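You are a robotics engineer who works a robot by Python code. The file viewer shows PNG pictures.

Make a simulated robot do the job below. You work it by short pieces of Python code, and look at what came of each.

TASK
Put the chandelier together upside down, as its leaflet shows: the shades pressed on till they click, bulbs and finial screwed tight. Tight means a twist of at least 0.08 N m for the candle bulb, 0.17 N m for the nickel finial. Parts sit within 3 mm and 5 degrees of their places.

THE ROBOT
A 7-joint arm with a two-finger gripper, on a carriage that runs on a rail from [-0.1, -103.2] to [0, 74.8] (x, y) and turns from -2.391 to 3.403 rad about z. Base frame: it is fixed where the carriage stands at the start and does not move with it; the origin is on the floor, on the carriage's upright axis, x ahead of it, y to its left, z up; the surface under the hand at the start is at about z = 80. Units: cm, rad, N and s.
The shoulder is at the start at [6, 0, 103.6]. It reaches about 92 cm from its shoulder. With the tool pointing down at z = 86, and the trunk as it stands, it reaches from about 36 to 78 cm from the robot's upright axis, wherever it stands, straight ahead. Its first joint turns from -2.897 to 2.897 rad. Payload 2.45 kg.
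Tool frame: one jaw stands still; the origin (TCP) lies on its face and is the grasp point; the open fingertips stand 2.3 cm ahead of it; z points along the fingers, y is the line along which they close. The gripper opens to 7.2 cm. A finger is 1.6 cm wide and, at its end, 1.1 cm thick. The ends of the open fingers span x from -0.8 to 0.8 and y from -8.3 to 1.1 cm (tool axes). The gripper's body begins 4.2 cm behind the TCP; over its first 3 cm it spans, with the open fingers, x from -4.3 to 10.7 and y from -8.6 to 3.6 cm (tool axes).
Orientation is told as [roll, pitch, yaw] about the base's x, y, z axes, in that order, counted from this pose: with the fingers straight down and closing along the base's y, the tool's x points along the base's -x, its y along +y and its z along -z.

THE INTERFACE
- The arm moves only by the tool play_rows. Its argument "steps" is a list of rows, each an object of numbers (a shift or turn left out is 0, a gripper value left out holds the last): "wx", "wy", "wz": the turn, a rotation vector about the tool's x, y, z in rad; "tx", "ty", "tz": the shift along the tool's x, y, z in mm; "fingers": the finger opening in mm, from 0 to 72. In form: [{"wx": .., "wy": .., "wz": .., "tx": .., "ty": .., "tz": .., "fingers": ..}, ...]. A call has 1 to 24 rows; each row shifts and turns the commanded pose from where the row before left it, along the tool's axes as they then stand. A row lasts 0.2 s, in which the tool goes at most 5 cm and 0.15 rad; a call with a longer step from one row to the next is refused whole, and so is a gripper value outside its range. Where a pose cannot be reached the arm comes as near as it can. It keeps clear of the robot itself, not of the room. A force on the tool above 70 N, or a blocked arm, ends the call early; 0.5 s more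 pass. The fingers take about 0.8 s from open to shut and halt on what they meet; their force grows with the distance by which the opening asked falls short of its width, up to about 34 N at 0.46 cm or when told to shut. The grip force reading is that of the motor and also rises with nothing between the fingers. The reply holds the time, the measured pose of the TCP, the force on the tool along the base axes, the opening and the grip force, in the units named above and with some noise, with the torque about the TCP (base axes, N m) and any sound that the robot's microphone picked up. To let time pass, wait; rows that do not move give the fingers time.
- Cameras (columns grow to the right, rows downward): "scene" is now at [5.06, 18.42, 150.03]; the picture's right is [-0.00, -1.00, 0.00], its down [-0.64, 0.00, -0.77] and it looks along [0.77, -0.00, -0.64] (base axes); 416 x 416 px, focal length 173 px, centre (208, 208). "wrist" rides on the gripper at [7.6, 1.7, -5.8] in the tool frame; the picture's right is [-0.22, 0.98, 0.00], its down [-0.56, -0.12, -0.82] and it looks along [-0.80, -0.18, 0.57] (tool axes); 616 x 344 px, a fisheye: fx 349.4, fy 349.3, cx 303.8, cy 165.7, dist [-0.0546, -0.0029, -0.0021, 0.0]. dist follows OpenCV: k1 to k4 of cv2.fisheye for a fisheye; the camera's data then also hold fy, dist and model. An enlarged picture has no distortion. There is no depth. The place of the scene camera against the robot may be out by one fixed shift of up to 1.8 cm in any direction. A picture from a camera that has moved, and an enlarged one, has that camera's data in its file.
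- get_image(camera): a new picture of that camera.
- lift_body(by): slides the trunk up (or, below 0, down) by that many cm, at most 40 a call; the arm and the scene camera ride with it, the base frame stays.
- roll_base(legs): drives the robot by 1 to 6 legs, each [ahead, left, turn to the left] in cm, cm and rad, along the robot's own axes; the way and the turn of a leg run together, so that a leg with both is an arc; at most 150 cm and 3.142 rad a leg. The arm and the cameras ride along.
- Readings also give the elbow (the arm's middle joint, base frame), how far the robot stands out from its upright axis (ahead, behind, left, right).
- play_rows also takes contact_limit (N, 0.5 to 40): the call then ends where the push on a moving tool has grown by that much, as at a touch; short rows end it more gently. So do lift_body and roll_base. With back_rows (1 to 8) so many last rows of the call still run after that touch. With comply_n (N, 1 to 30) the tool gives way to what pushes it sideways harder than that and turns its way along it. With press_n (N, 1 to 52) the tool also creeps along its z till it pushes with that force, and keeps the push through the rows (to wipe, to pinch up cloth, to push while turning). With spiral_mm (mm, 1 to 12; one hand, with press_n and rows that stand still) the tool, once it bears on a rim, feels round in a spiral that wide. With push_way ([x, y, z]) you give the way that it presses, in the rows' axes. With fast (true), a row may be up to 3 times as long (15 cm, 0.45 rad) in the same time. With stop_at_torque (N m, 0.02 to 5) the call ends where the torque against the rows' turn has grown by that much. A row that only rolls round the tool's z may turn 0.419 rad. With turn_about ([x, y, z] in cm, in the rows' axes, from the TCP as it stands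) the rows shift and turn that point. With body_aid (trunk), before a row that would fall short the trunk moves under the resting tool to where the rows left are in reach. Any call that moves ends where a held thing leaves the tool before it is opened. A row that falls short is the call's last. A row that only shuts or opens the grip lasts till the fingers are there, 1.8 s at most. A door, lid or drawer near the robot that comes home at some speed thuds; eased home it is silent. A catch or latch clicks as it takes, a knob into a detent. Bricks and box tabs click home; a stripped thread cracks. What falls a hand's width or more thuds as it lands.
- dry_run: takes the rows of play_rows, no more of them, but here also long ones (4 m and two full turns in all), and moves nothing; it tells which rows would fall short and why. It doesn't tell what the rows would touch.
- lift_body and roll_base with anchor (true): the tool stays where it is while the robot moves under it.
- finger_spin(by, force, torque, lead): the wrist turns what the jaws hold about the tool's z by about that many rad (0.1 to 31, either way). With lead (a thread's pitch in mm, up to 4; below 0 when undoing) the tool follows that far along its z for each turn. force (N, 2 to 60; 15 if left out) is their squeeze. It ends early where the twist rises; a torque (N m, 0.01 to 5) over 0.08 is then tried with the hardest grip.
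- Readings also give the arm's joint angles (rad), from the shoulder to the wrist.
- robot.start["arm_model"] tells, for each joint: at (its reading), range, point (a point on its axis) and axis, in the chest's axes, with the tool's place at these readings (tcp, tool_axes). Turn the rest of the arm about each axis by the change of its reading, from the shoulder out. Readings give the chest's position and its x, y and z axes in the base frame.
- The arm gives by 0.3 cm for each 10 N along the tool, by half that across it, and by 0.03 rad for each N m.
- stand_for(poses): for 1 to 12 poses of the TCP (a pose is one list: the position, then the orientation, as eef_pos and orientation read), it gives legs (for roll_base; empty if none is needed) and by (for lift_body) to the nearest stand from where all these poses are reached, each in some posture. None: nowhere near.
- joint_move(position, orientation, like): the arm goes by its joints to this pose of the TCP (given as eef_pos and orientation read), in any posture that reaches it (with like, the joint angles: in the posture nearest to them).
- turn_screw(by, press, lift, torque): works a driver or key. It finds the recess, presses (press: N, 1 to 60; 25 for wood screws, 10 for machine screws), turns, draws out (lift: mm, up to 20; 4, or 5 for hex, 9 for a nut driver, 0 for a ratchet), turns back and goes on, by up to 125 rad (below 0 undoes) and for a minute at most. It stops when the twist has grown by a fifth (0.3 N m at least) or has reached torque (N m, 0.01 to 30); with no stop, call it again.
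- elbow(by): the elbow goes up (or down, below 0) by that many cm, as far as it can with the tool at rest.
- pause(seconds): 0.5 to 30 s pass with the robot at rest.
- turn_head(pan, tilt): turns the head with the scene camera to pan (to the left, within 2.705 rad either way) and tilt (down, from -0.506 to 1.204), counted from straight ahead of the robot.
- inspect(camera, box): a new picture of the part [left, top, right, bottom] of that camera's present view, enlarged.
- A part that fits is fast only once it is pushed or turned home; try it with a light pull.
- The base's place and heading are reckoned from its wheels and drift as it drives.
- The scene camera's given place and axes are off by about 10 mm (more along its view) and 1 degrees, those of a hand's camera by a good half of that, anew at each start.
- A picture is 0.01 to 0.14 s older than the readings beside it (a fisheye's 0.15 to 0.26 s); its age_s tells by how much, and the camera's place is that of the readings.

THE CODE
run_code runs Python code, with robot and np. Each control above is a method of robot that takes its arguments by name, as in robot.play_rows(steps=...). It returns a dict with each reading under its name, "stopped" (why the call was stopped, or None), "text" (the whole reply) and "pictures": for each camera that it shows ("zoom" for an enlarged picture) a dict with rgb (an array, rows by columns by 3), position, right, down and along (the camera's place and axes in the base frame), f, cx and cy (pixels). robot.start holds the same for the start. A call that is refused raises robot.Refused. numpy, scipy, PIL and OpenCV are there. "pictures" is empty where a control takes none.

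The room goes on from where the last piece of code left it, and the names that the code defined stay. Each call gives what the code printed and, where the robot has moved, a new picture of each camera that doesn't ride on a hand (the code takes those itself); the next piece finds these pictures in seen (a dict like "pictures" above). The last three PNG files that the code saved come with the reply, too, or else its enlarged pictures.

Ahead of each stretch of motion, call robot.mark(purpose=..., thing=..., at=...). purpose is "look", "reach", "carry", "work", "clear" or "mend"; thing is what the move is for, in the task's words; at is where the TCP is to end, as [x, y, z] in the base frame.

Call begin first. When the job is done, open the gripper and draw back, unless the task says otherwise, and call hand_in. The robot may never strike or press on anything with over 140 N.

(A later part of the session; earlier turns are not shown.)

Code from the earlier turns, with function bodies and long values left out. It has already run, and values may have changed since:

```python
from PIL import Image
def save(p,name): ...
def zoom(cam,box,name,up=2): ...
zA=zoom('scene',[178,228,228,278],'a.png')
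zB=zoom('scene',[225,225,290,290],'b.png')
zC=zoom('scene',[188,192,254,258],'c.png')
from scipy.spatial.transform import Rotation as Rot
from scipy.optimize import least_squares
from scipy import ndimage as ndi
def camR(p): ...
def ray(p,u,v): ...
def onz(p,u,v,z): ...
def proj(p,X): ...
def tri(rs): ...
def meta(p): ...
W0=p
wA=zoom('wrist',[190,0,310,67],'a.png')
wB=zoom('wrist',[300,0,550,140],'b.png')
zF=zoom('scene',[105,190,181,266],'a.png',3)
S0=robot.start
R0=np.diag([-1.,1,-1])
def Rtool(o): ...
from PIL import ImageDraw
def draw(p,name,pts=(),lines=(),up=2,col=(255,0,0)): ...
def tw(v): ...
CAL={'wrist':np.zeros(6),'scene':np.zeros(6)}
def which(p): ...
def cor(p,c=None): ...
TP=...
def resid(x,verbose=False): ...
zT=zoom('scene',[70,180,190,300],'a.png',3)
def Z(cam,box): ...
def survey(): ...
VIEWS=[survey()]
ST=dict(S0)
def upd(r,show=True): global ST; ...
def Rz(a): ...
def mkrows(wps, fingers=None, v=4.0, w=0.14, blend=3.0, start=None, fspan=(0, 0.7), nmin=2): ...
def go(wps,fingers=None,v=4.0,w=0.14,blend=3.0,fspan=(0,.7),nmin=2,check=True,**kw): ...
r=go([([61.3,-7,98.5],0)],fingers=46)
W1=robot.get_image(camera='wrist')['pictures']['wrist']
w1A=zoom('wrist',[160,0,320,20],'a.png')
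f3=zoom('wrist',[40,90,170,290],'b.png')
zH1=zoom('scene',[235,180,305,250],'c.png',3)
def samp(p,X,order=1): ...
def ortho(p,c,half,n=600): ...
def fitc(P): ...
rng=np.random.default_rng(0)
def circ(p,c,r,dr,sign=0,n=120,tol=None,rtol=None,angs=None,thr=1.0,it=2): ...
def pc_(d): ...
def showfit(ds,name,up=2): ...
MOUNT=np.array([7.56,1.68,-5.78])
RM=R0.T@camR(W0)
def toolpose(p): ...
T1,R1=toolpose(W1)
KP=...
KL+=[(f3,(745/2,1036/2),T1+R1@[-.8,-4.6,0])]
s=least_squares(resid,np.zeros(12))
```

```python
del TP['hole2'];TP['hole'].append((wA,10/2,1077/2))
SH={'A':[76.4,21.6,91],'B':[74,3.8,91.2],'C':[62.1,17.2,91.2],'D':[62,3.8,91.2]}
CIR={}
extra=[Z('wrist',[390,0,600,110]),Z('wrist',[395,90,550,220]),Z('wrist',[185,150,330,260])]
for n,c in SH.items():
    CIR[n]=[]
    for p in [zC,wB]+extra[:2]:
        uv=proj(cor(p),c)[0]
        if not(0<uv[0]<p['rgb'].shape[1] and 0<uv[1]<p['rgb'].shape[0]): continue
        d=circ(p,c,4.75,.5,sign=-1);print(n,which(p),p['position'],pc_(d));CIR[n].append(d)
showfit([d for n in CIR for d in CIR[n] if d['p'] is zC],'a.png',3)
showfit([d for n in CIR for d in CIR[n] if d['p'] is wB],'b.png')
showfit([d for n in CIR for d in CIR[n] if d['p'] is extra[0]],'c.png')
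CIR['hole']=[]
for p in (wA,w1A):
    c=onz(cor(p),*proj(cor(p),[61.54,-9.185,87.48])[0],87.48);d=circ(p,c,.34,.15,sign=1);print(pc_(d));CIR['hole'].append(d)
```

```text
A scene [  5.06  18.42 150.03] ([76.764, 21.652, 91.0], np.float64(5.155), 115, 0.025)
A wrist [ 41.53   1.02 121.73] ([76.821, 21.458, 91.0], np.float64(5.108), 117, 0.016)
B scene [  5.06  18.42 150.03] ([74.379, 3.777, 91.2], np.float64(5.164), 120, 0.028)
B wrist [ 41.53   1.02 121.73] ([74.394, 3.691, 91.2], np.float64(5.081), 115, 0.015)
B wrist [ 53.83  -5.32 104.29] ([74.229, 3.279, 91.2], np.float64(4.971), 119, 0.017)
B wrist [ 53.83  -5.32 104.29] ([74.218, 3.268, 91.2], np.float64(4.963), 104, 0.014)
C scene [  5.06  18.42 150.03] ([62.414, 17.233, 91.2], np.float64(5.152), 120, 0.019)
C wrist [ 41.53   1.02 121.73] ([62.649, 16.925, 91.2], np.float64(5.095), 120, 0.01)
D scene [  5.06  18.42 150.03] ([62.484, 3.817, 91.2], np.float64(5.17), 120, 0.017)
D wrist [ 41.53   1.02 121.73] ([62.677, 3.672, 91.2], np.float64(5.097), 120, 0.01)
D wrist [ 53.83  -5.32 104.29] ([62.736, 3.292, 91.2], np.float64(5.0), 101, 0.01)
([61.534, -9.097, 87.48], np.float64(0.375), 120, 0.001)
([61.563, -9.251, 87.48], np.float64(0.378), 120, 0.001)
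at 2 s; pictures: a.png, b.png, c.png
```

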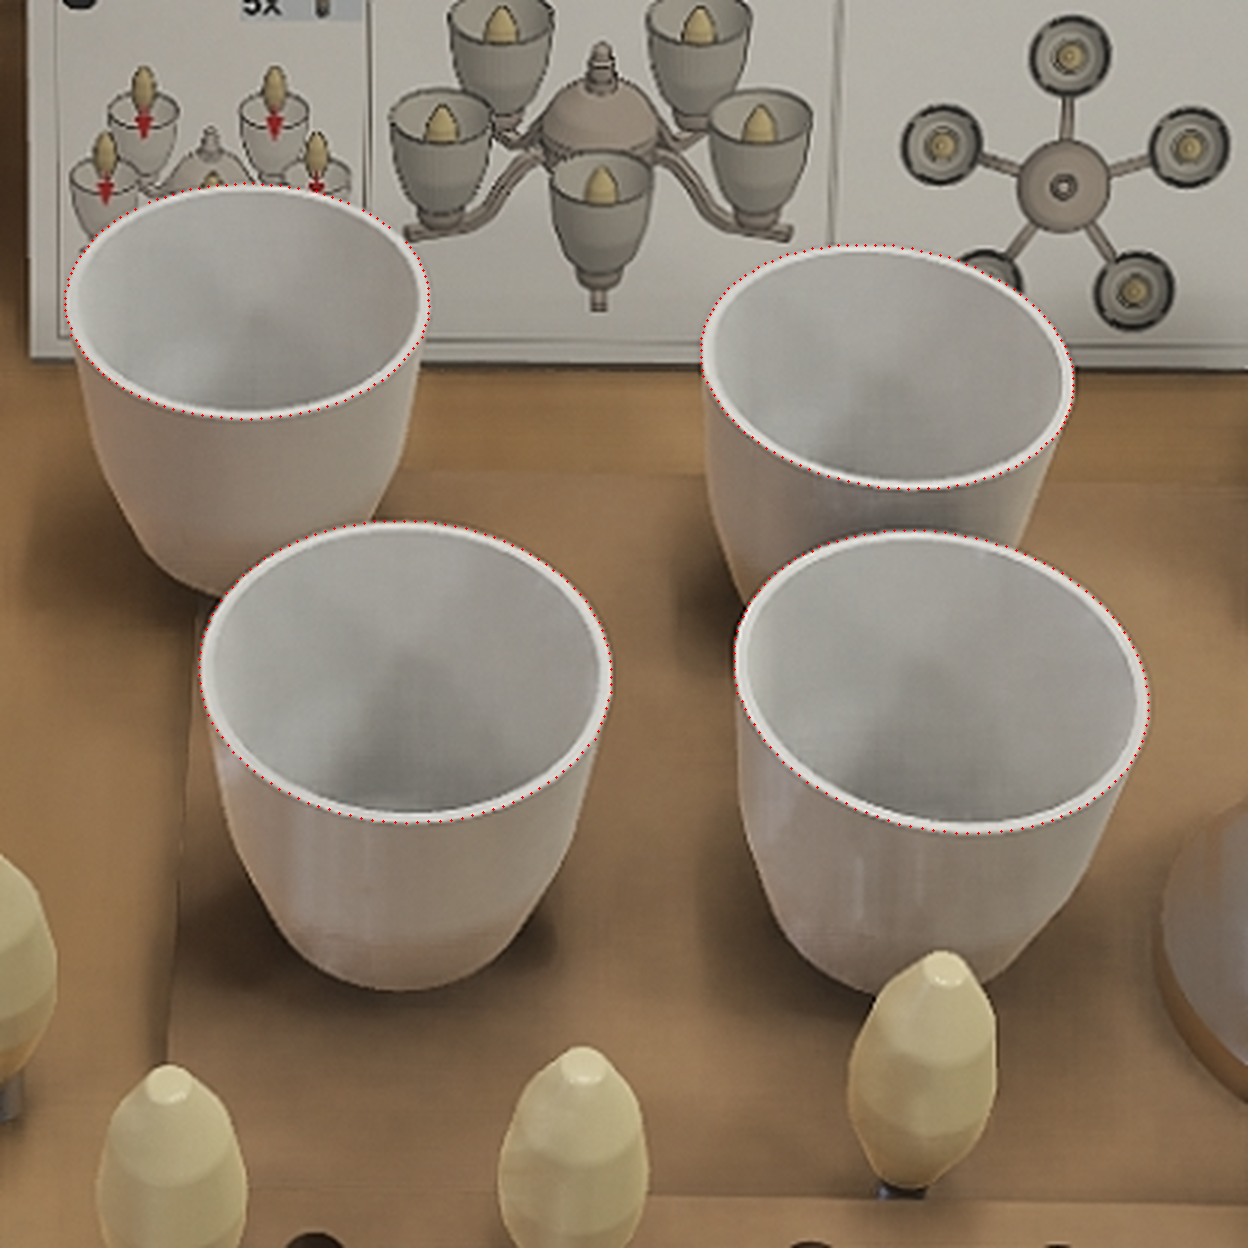

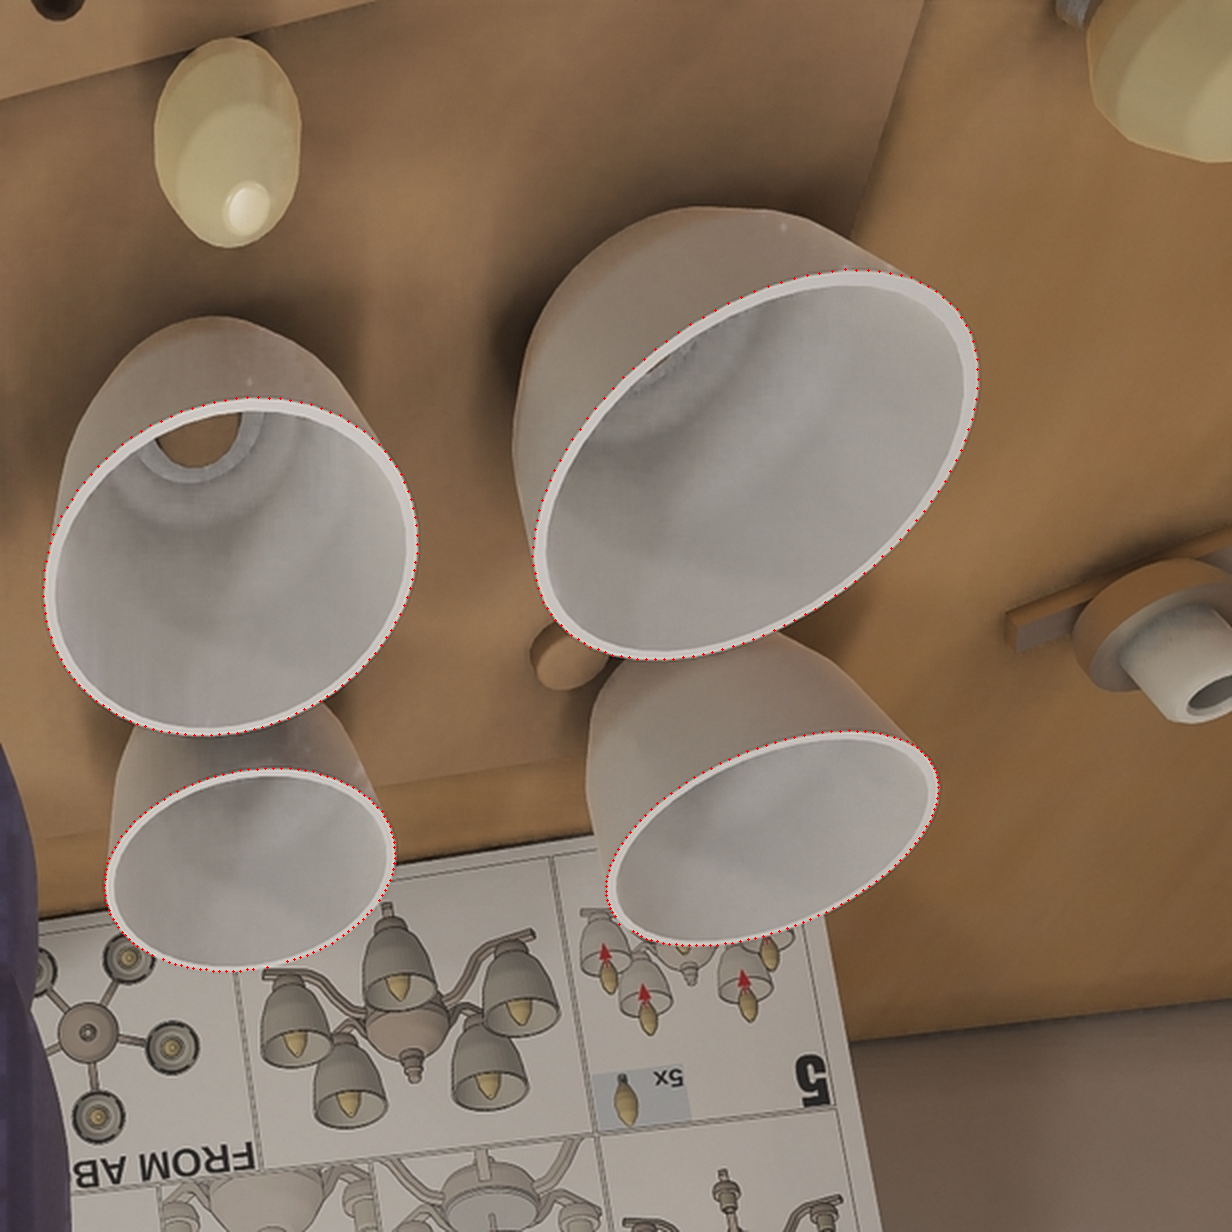

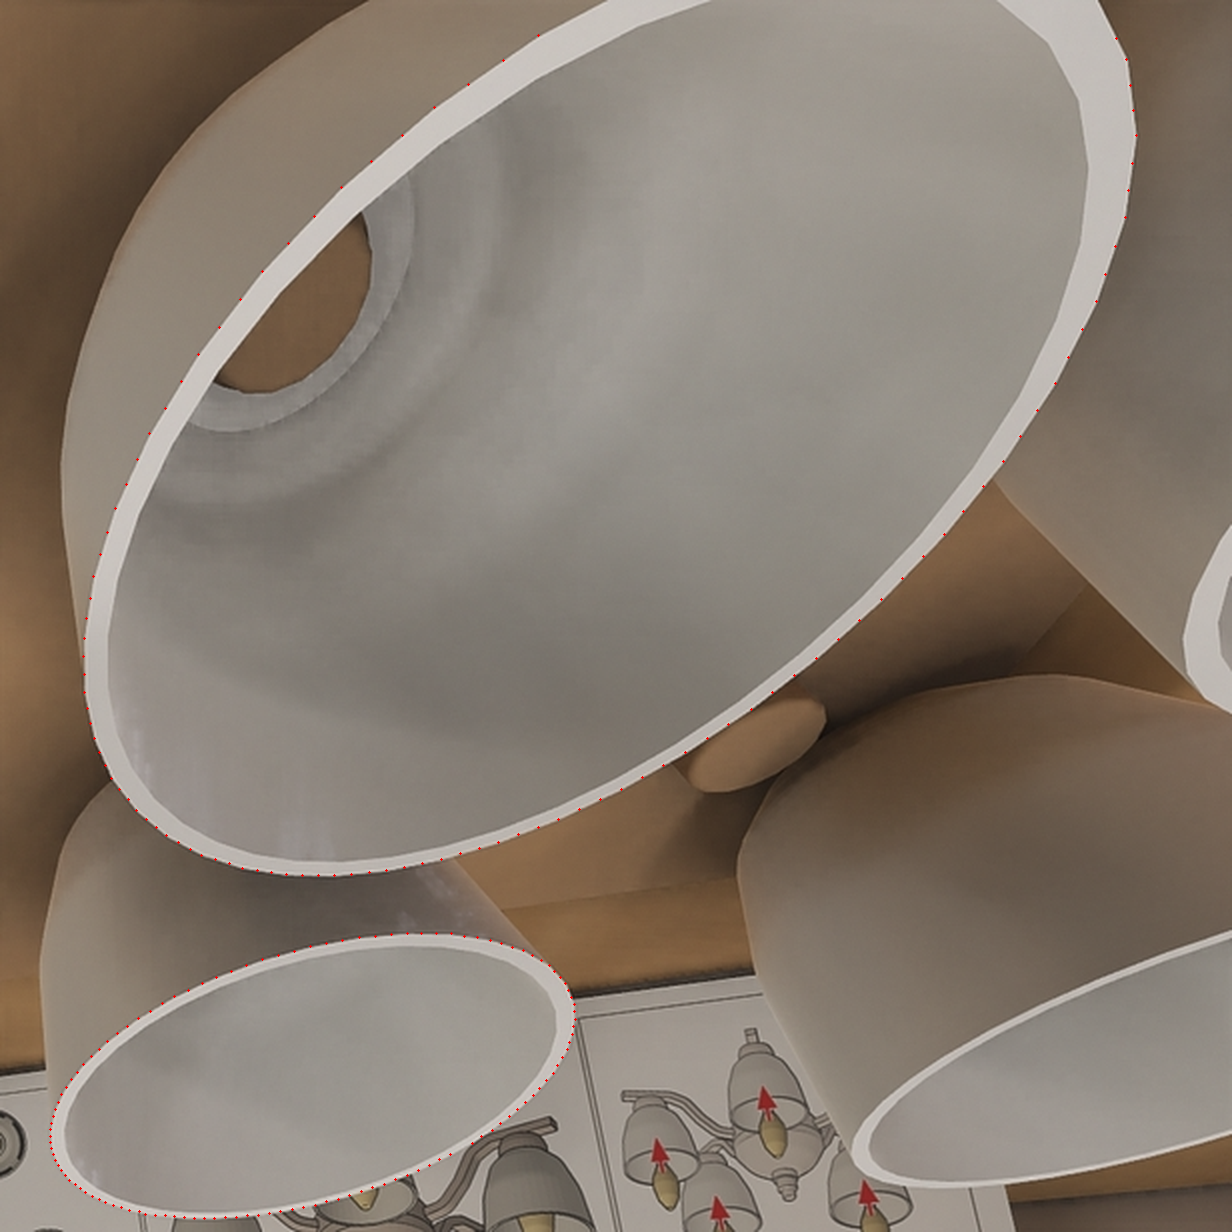

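```python
def rays(p,uv):
    d=np.c_[(uv[:,0]-p['cx'])/p['f'],(uv[:,1]-p['cy'])/p['f'],np.ones(len(uv))]@camR(p).T
    return np.array(p['position']),d
def vkey(p): return tuple(np.round(p['position'],2))
def BA(CIR,TP,KP,KL,groups={},sp=.06,sr=.0015,verbose=True,extra=None):
    vs=sorted({vkey(d['p']) for n in CIR for d in CIR[n] if which(d['p'])=='wrist'}|{vkey(o[0]) for n in TP for o in TP[n] if which(o[0])=='wrist'})
    names=list(CIR);x0=np.r_[CAL['wrist'],CAL['scene'],np.zeros(6*len(vs)),np.concatenate([np.r_[CIR[n][0]['c'],CIR[n][0]['r']] for n in names])];o=12+6*len(vs)
    def cam(p,x,noise=True):
        if which(p)=='scene': return cor(p,x[6:12])
        i=vs.index(vkey(p)) if vkey(p) in vs else None
        return cor(p,x[:6]+(x[12+6*i:18+6*i] if noise and i is not None else 0))
    def res(x,vb=False):
        r=[]
        for p,uv,X,s in KP:
            oo,d=ray(cam(p,x,False),*uv);e=np.cross(X-oo,d);r+=list(e/s)
            if vb: print('kp',which(p),np.linalg.norm(e).round(3))
        for p,uv,X in KL:
            oo,d=ray(cam(p,x,False),*uv);n=np.cross(d,[0,0,1.]);e=(X-oo)@n/np.linalg.norm(n);r.append(e/.05)
        for k,obs in TP.items():
            rs=[ray(cam(p,x),u,v) for p,u,v in obs];X,e=tri(rs)
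            for oo,d in rs: r+=list(np.cross(X-oo,d)/.04)
            if vb: print(k,X,np.round(e,3))
        for j,n in enumerate(names):
            c=x[o+4*j:o+4*j+4];es=[]
            for d in CIR[n]:
                pc=cam(d['p'],x);oo,D=rays(pc,d['uv']);P=oo+D*((c[2]-oo[2])/D[:,2])[:,None];e=np.linalg.norm(P[:,:2]-c[:2],axis=1)-c[3]
                sc=which(d['p'])=='scene';es.append((round(e.mean(),3),round(e.std(),3)))
                m=e.mean();r+=list((e-m)/(.06 if sc else .025));r.append(m/(.03 if sc else .008))
            if vb: print(n,c,[(float(a),float(b)) for a,b in es])
        for g in groups.get('r',[]):
            for n in g[1:]: r.append((x[o+4*names.index(n)+3]-x[o+4*names.index(g[0])+3])/.003)
        for g in groups.get('z',[]):
            for n in g[1:]: r.append((x[o+4*names.index(n)+2]-x[o+4*names.index(g[0])+2])/.01)
        r+=list(x[:3]/.7)+list(x[3:6]/.01)+list(x[6:9]/1.4)+list(x[9:12]/.017)
        for i in range(len(vs)):
            r+=list(x[12+6*i:15+6*i]/sp)+list(x[15+6*i:18+6*i]/sr)
            if vb: print('view',vs[i],x[12+6*i:18+6*i])
        return np.array(r)
    s=least_squares(res,x0,x_scale='jac');sd=np.sqrt(np.diag(np.linalg.pinv(s.jac.T@s.jac)))
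    if verbose: res(s.x,True);print('wrist',s.x[:6].round(4).tolist(),sd[:6],'\nscene',s.x[6:12],sd[6:12],'cost',s.cost)
    return s.x[:6],s.x[6:12],{n:s.x[o+4*j:o+4*j+4] for j,n in enumerate(names)}
cw,cs,CC=BA(CIR,TP,KP,KL,dict(r=[list('ABCD')],z=[list('BCD')]))
CAL['wrist'],CAL['scene']=cw,cs
```

```text
kp wrist 0.06
kp wrist 0.059
kp wrist 0.06
kp scene 0.038
kp scene 0.062
kp scene 0.104
kp wrist 0.044
kp wrist 0.057
kp scene 0.118
kp scene 0.139
dome [61.491 -9.056 87.76 ] [0.015 0.015 0.009]
bulb [53.966  4.672 90.724] [0.017 0.017]
sR [77.286 37.325 86.707] [0.063 0.063]
sF [88.146 53.306 86.717] [0.037 0.037]
corner [107.447  74.824  80.162] [0.013 0.013]
bulbL [57.449 27.277 89.775] [0.06 0.06]
hole [ 68.691 -21.171  84.656] [0.038 0.005 0.036]
A [77.362 21.464 90.833  5.164] [(-0.003, 0.017), (-0.0, 0.011)]
B [75.011  3.582 90.836  5.163] [(0.001, 0.016), (0.002, 0.011), (0.0, 0.013), (-0.007, 0.01)]
C [63.14  17.04  90.836  5.164] [(0.002, 0.012), (0.002, 0.007)]
D [63.091  3.626 90.839  5.164] [(0.004, 0.011), (0.002, 0.008), (-0.0, 0.006)]
hole [61.567 -9.112 87.611  0.375] [(-0.001, 0.001), (0.001, 0.001)]
view (np.float64(41.53), np.float64(1.02), np.float64(121.73)) [-0.    -0.045  0.033 -0.    -0.001 -0.   ]
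view (np.float64(53.83), np.float64(-5.32), np.float64(104.29)) [ 0.063  0.012 -0.02   0.001  0.001  0.001]
wrist [0.9833, 0.0663, 1.0917, 0.0015, 0.007, -0.0021] [0.042 0.028 0.083 0.001 0.003 0.002] 
scene [-0.382 -1.284  0.7   -0.008  0.008 -0.02 ] [0.193 0.087 0.23  0.001 0.003 0.002] cost 94.75081829671919
at 2 s; pictures: none, as the robot has not moved
```

```python
def ring(c,r,n=64): a=np.linspace(0,2*np.pi,n);return np.c_[c[0]+r*np.cos(a),c[1]+r*np.sin(a),np.full(n,c[2])]
def zaxis(p,u,v,c):
    o,d=ray(cor(p),u,v);t=(np.array(c[:2])-o[:2])@d[:2]/(d[:2]@d[:2]);return o+t*d
d=circ(w1A,[61.56,-9.11,87.62],.375,.15,sign=1);print(pc_(d));dc=d['c']
print(pc_(circ(w1A,dc,1.55,.15,sign=-1)))
draw(cor(w1A),'a.png',lines=[ring(dc,1.6),ring(dc-[0,0,1.2],1.6),ring(dc-[0,0,1.5],1.6)])
for u,v in ((50,960),(1240,978)): print('edge',onz(cor(zT),u/3,v/3,80.1))
for u,v in ((5,638),(825,648)): print('edge',onz(cor(zB),u/2,v/2,80.1))
c=cor(zF);SK={}
for n,uv in dict(F=(714,170),R=(1106,376),NR=(815,805),NL=(126,814),L=(159,381)).items(): SK[n]=onz(c,uv[0]/3,uv[1]/3,86.7)
C0=np.mean(list(SK.values()),0);print('centre',C0)
for n in SK: print(n,SK[n],np.linalg.norm(SK[n]-C0),np.degrees(np.arctan2(*(SK[n]-C0)[1::-1])))
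print('rod top',zaxis(zF,523/3,260/3,C0),'rod base',zaxis(zF,578/3,432/3,C0))
print('foot R',onz(c,1000/3,550/3,80.1),'foot L',onz(c,300/3,557/3,80.1))
print('bulbs',onz(cor(zA),146/2,158/2,89.9),onz(cor(zA),314/2,353/2,90.6),onz(cor(zA),678/2,337/2,90.6),onz(cor(zB),166/2,233/2,90.6),onz(cor(zB),574/2,301/2,90.6))
print('bulb bases',onz(cor(zA),166/2,372/2,80.1),onz(cor(zA),322/2,570/2,80.7),onz(cor(zB),511/2,465/2,80.7))
zN=zoom('scene',[262,244,298,280],'b.png',3)
zR=zoom('scene',[120,198,160,238],'c.png',3)
```

```text
([61.558, -9.191, 87.62], np.float64(0.375), 120, 0.001)
([61.543, -9.198, 87.62], np.float64(1.525), 115, 0.004)
edge [45.343 74.964 80.1  ]
edge [45.251 25.62  80.1  ]
edge [45.099  9.906 80.1  ]
edge [ 45.133 -18.099  80.1  ]
centre [71.798 52.757 86.7  ]
F [88.227 53.33  86.7  ] 16.439217960893917 1.9964087811718156
R [77.388 37.347 86.7  ] 16.393389411268394 -70.06304460366098
NR [58.876 42.671 86.7  ] 16.392644024754222 -142.02511730083862
NL [58.166 61.93  86.7  ] 16.430171436645235 146.06486318265192
L [76.333 68.51  86.7  ] 16.392309329659273 73.94131624130914
rod top [71.784 52.786 96.   ] rod base [71.789 52.775 88.985]
foot R [75.641 41.465 80.1  ] foot L [74.753 65.208 80.1  ]
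bulbs [57.416 27.287 89.9  ] [50.594 22.361 90.6  ] [51.252 13.16  90.6  ] [54.078  4.655 90.6  ] [51.512 -8.587 90.6  ]
bulb bases [57.576 27.291 80.1  ] [50.703 22.356 80.7  ] [51.685 -8.845 80.7  ]
at 2 s; pictures: a.png, b.png, c.png
```

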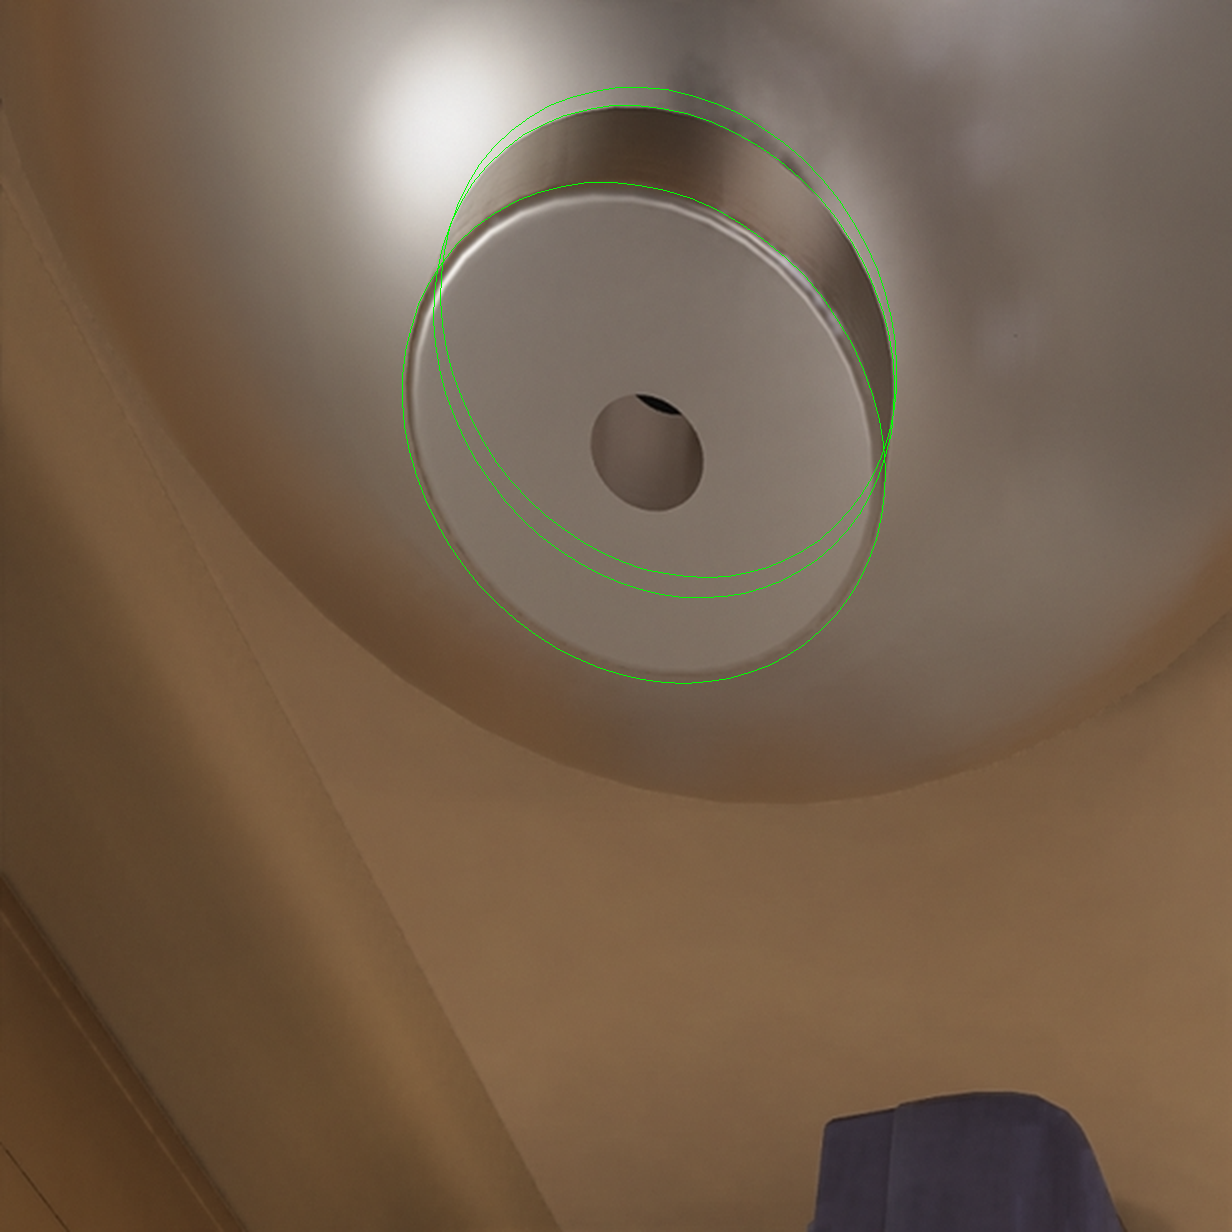

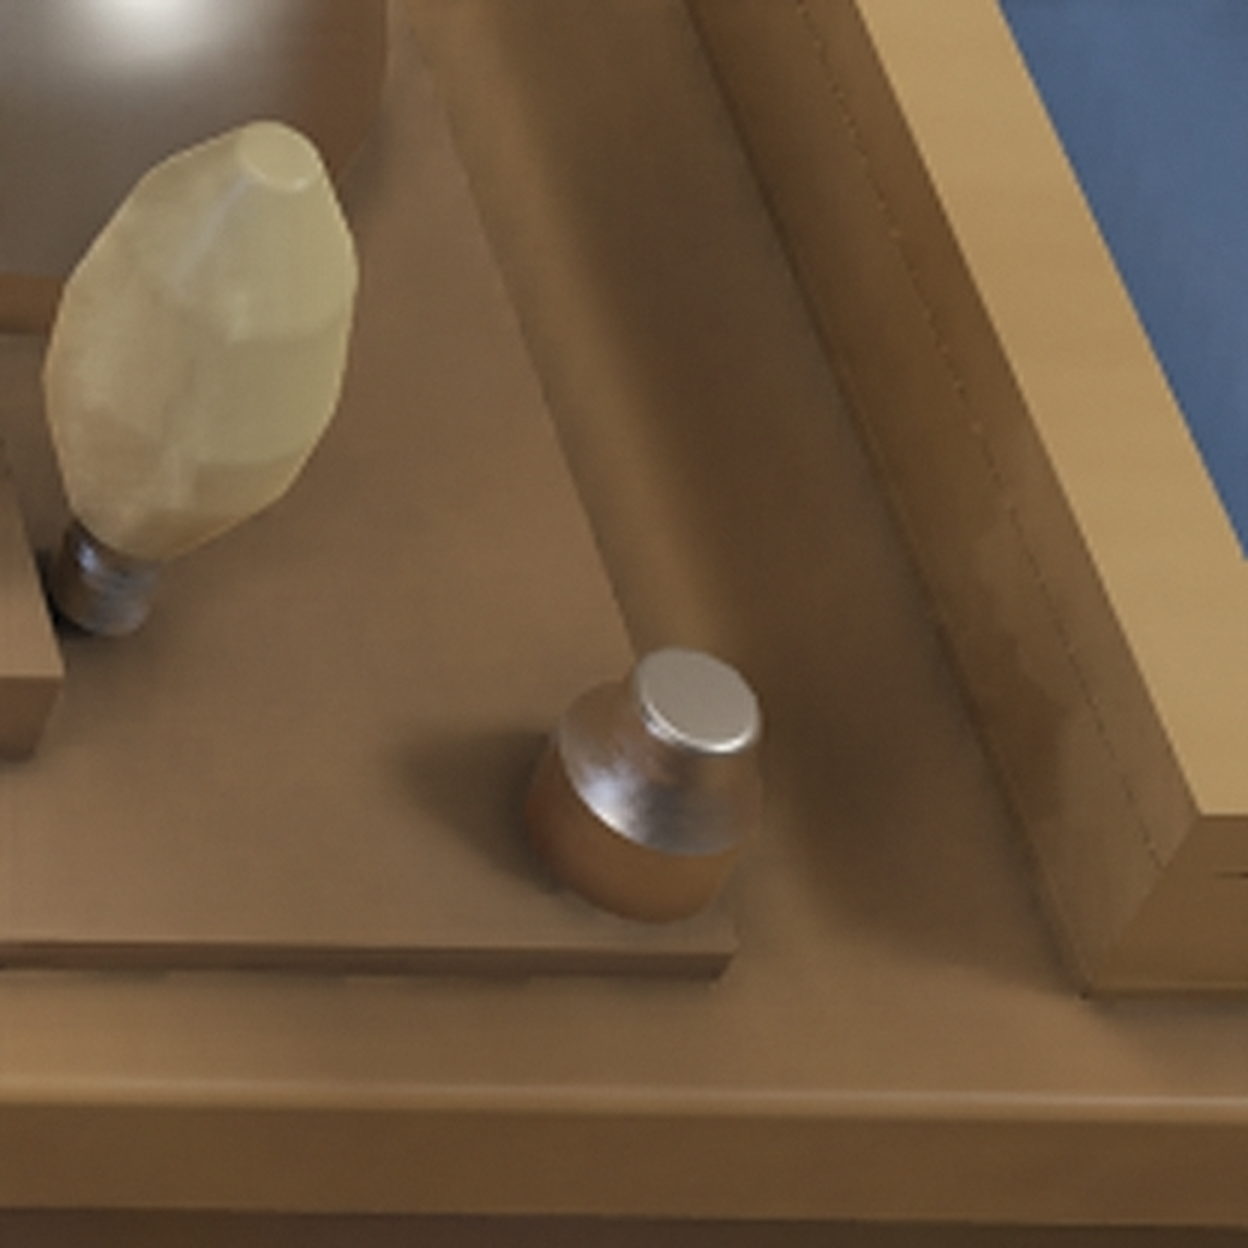

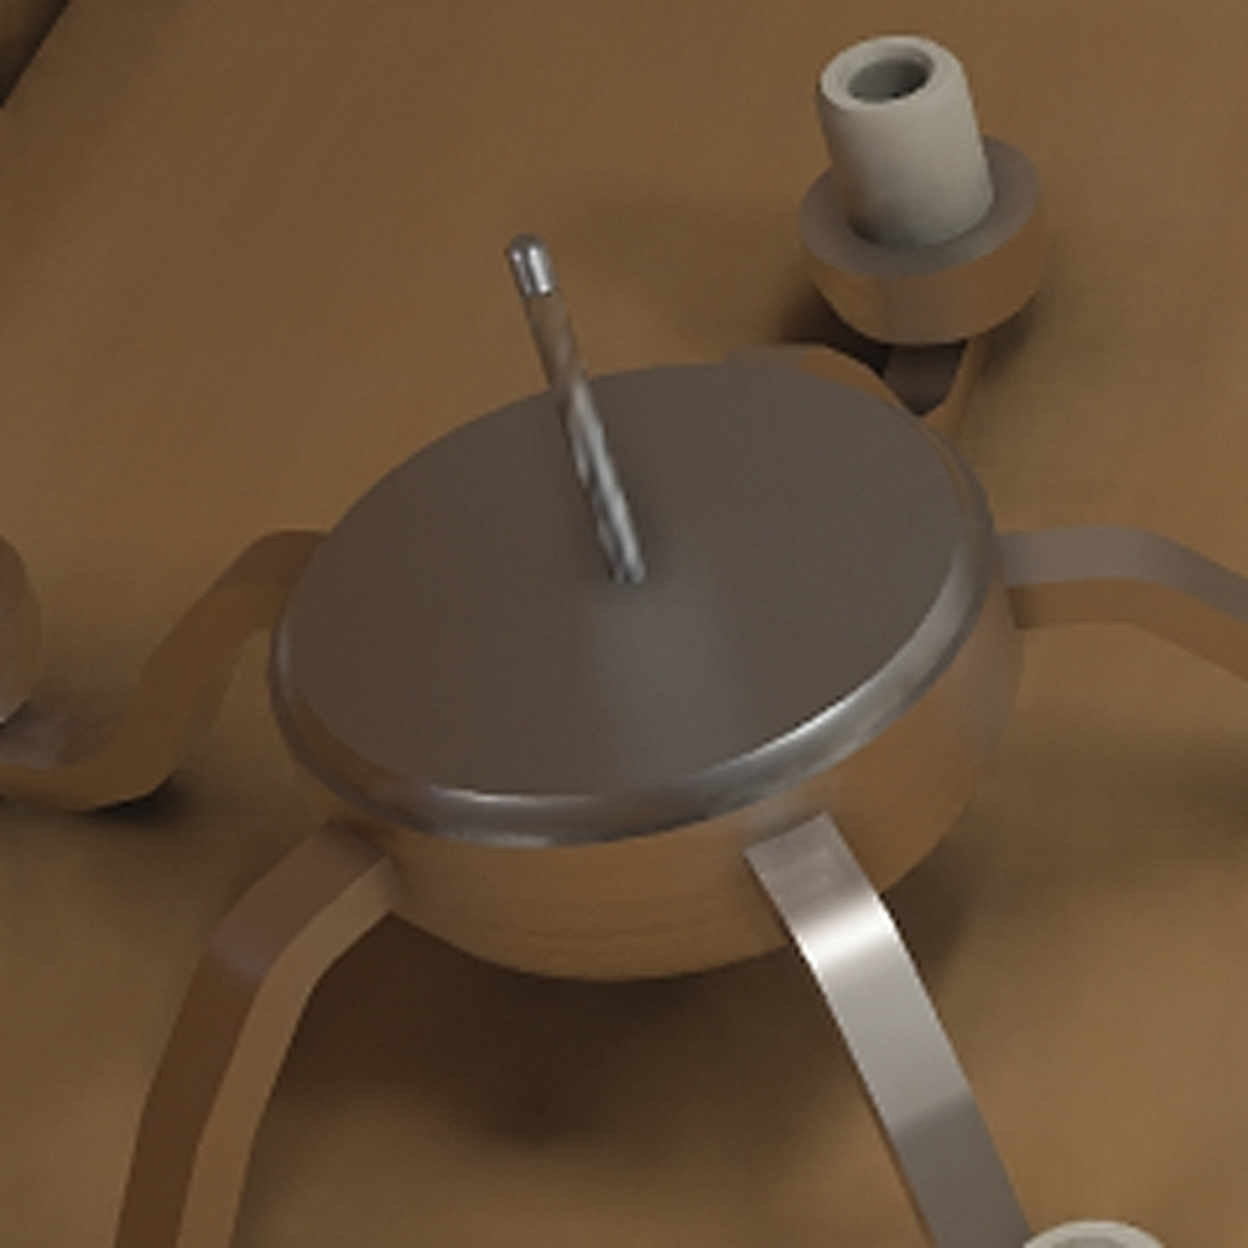

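```python
def here():
    p=robot.get_image(camera='wrist')['pictures']['wrist'];T,R=toolpose(p);o=Rot.from_matrix(R@R0.T).as_euler('xyz')
    global YAW
    o[2]+=2*np.pi*np.round((YAW-o[2])/(2*np.pi));YAW=o[2]
    return T,o,p
YAW=0.
def go(wps,fingers=None,v=4.0,w=0.14,blend=3.0,fspan=(0,.7),nmin=2,check=True,tail=(),head=(),**kw):
    global YAW
    T,o,_=here()
    rows=list(head)+mkrows(wps,fingers,v,w,blend,start=(T,o),fspan=fspan,nmin=nmin)+list(tail)
    for i in range(0,len(rows),24):
        ch=rows[i:i+24]
        if check:
            t=robot.dry_run(steps=ch)['text']
            if 'every row is in reach' not in t: print('DRY:',t);raise RuntimeError('reach')
        r=upd(robot.play_rows(steps=ch,**kw));YAW-=sum(q.get('wz',0) for q in ch)
        for l in r['text'].split('\n'):
            if 'sound' in l or 'click' in l or 'thud' in l: print('   >>',l)
        if r['stopped']: break
    T,o,_=here();print('   at',T,o,'q',r.get('joint angles'))
    return r
robot.mark(purpose='reach',thing='dome cover',at=[61.55,-7.45,88.8])
r=go([([61.55,-7.3,91.5],0),([61.55,-7.42,88.8],0)],v=2.5,blend=1)
W2=here()[2];draw(W2,'a.png')
w2A=zoom('wrist',[120,30,300,190],'b.png')
d=circ(w2A,dc,.375,.2,sign=1);print(pc_(d))
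```

```text
stop: None | pos [61.47, -7.32, 88.66] ori [0.0, 0.0, 0.0] F [-0.4, 0.6, 1.7] T [-0.02, 0.03, -0.02] w 4.6 gf 0.1
   at [61.428 -7.28  88.826] [ 0.001  0.    -0.001] q [0.227, 0.81, 0.148, 1.628, -0.38, 0.834, -0.218]
([61.257, -8.932, 87.62], np.float64(0.356), 120, 0.001)
at 4 s; pictures: scene, a.png, b.png
```

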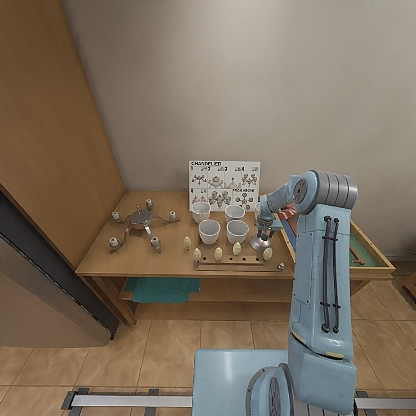

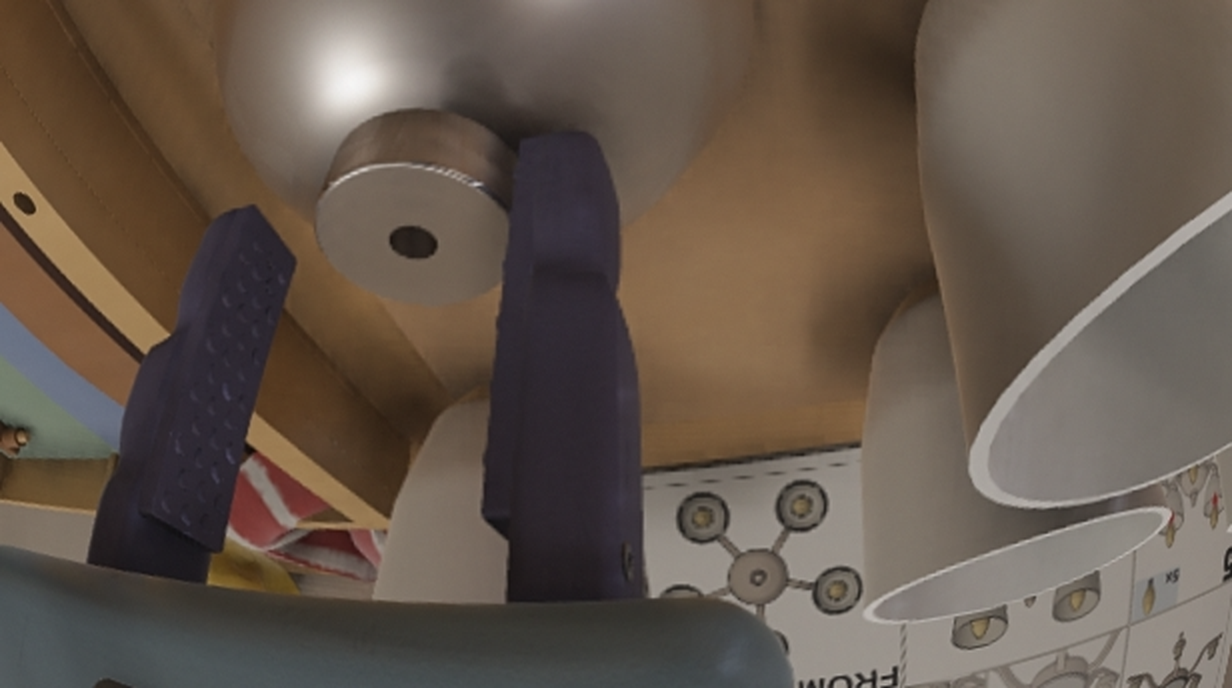

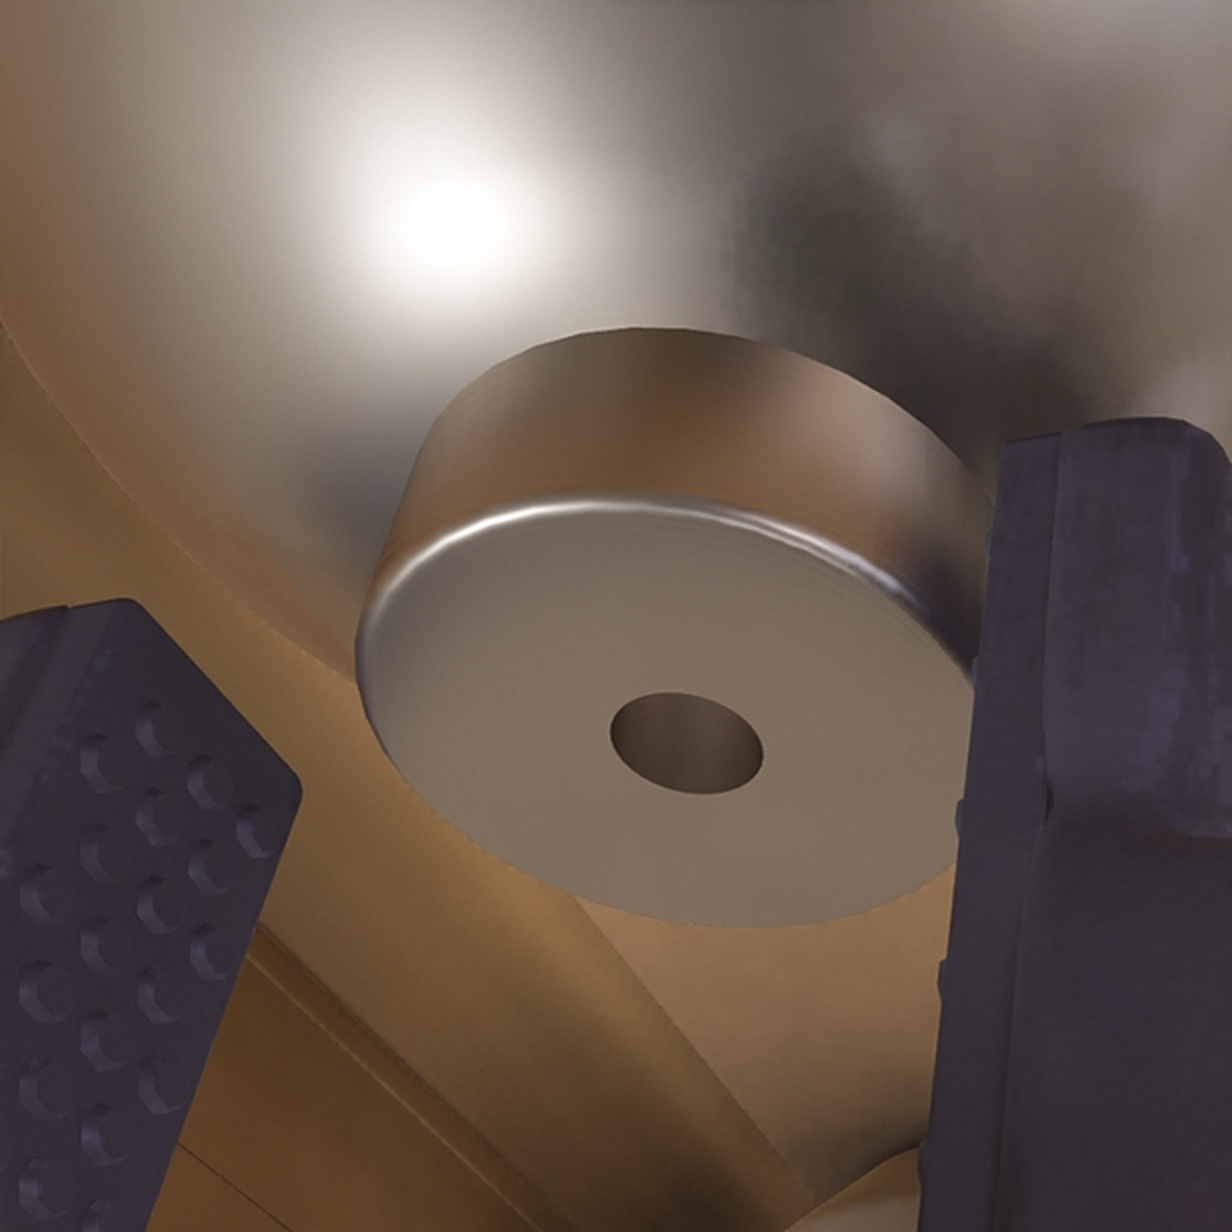

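```python
import time
for i in range(3):
    time.sleep(.3)
    T,o,p=here();w2B=Z('wrist',[120,30,300,190]);d=circ(w2B,dc,.375,.3,sign=1);print(T,o,p['age_s'],w2B['position'],pc_(d))
r=robot.get_image(camera='wrist');print(r.keys())
```

```text
[61.428 -7.28  88.826] [ 0.001  0.    -0.001] 0.185 [53.87 -5.6  94.61] ([61.257, -8.932, 87.62], np.float64(0.356), 120, 0.001)
[61.428 -7.28  88.826] [ 0.001  0.    -0.001] 0.185 [53.87 -5.6  94.61] ([61.257, -8.932, 87.62], np.float64(0.356), 120, 0.001)
[61.428 -7.28  88.826] [ 0.001  0.    -0.001] 0.185 [53.87 -5.6  94.61] ([61.257, -8.932, 87.62], np.float64(0.356), 120, 0.001)
dict_keys(['stopped', 'text', 'taken', 'pictures'])
at 4 s; pictures: 088_zoom.png, 090_zoom.png, 092_zoom.png
```

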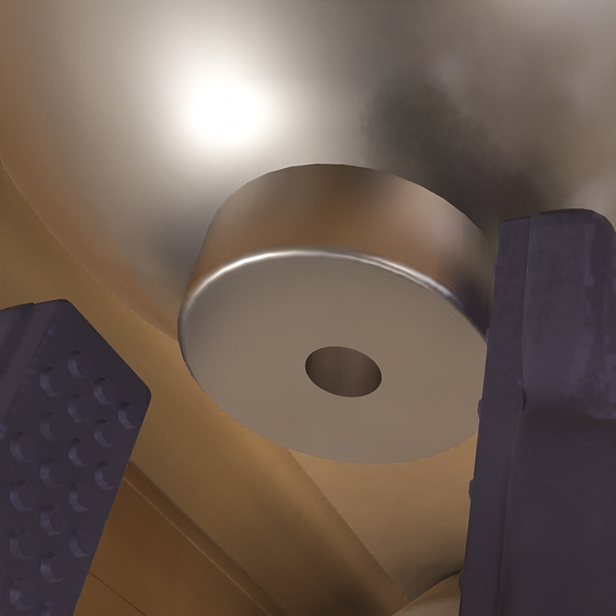

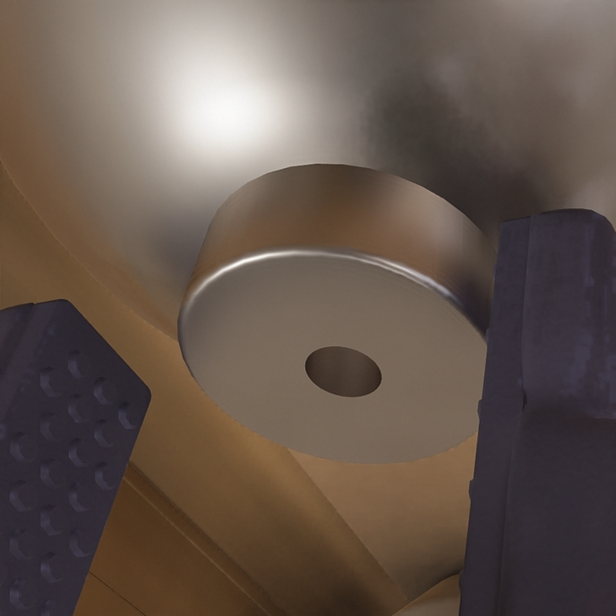

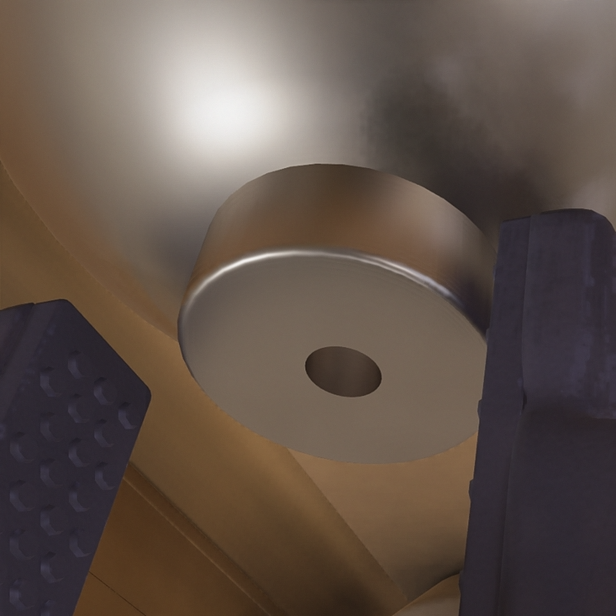

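```python
STILL=[{},{}]
r=upd(robot.play_rows(steps=[dict(tx=-1.0,ty=-1.8,fingers=38),{},{}]))
T,o,p=here();w2B=Z('wrist',[120,30,300,190]);d=circ(w2B,dc,.375,.3,sign=1);print(T,o,p['age_s'],w2B['position'],pc_(d))
w2C=Z('wrist',[420,120,616,320]);w2D=Z('wrist',[0,50,100,150])
ds=[circ(w2C,CC[n][:3],5.16,.6,sign=-1) for n in 'BD'];print([pc_(q) for q in ds]);showfit(ds,'a.png');draw(w2D,'b.png')
```

```text
stop: None | pos [61.5, -7.62, 88.76] ori [0.002, 0.0, 0.0] F [-0.5, 0.3, 2.0] T [-0.01, 0.01, 0.01] w 3.79 gf 0.1
[61.582 -7.574 88.733] [-0.001  0.001 -0.001] 0.184 [54.03 -5.88 94.52] ([61.598, -9.142, 87.62], np.float64(0.368), 120, 0.001)
[([74.202, 3.113, 90.836], np.float64(4.897), 103, 0.021), ([62.884, 3.183, 90.839], np.float64(4.908), 59, 0.011)]
at 4 s; pictures: scene, a.png, b.png
```

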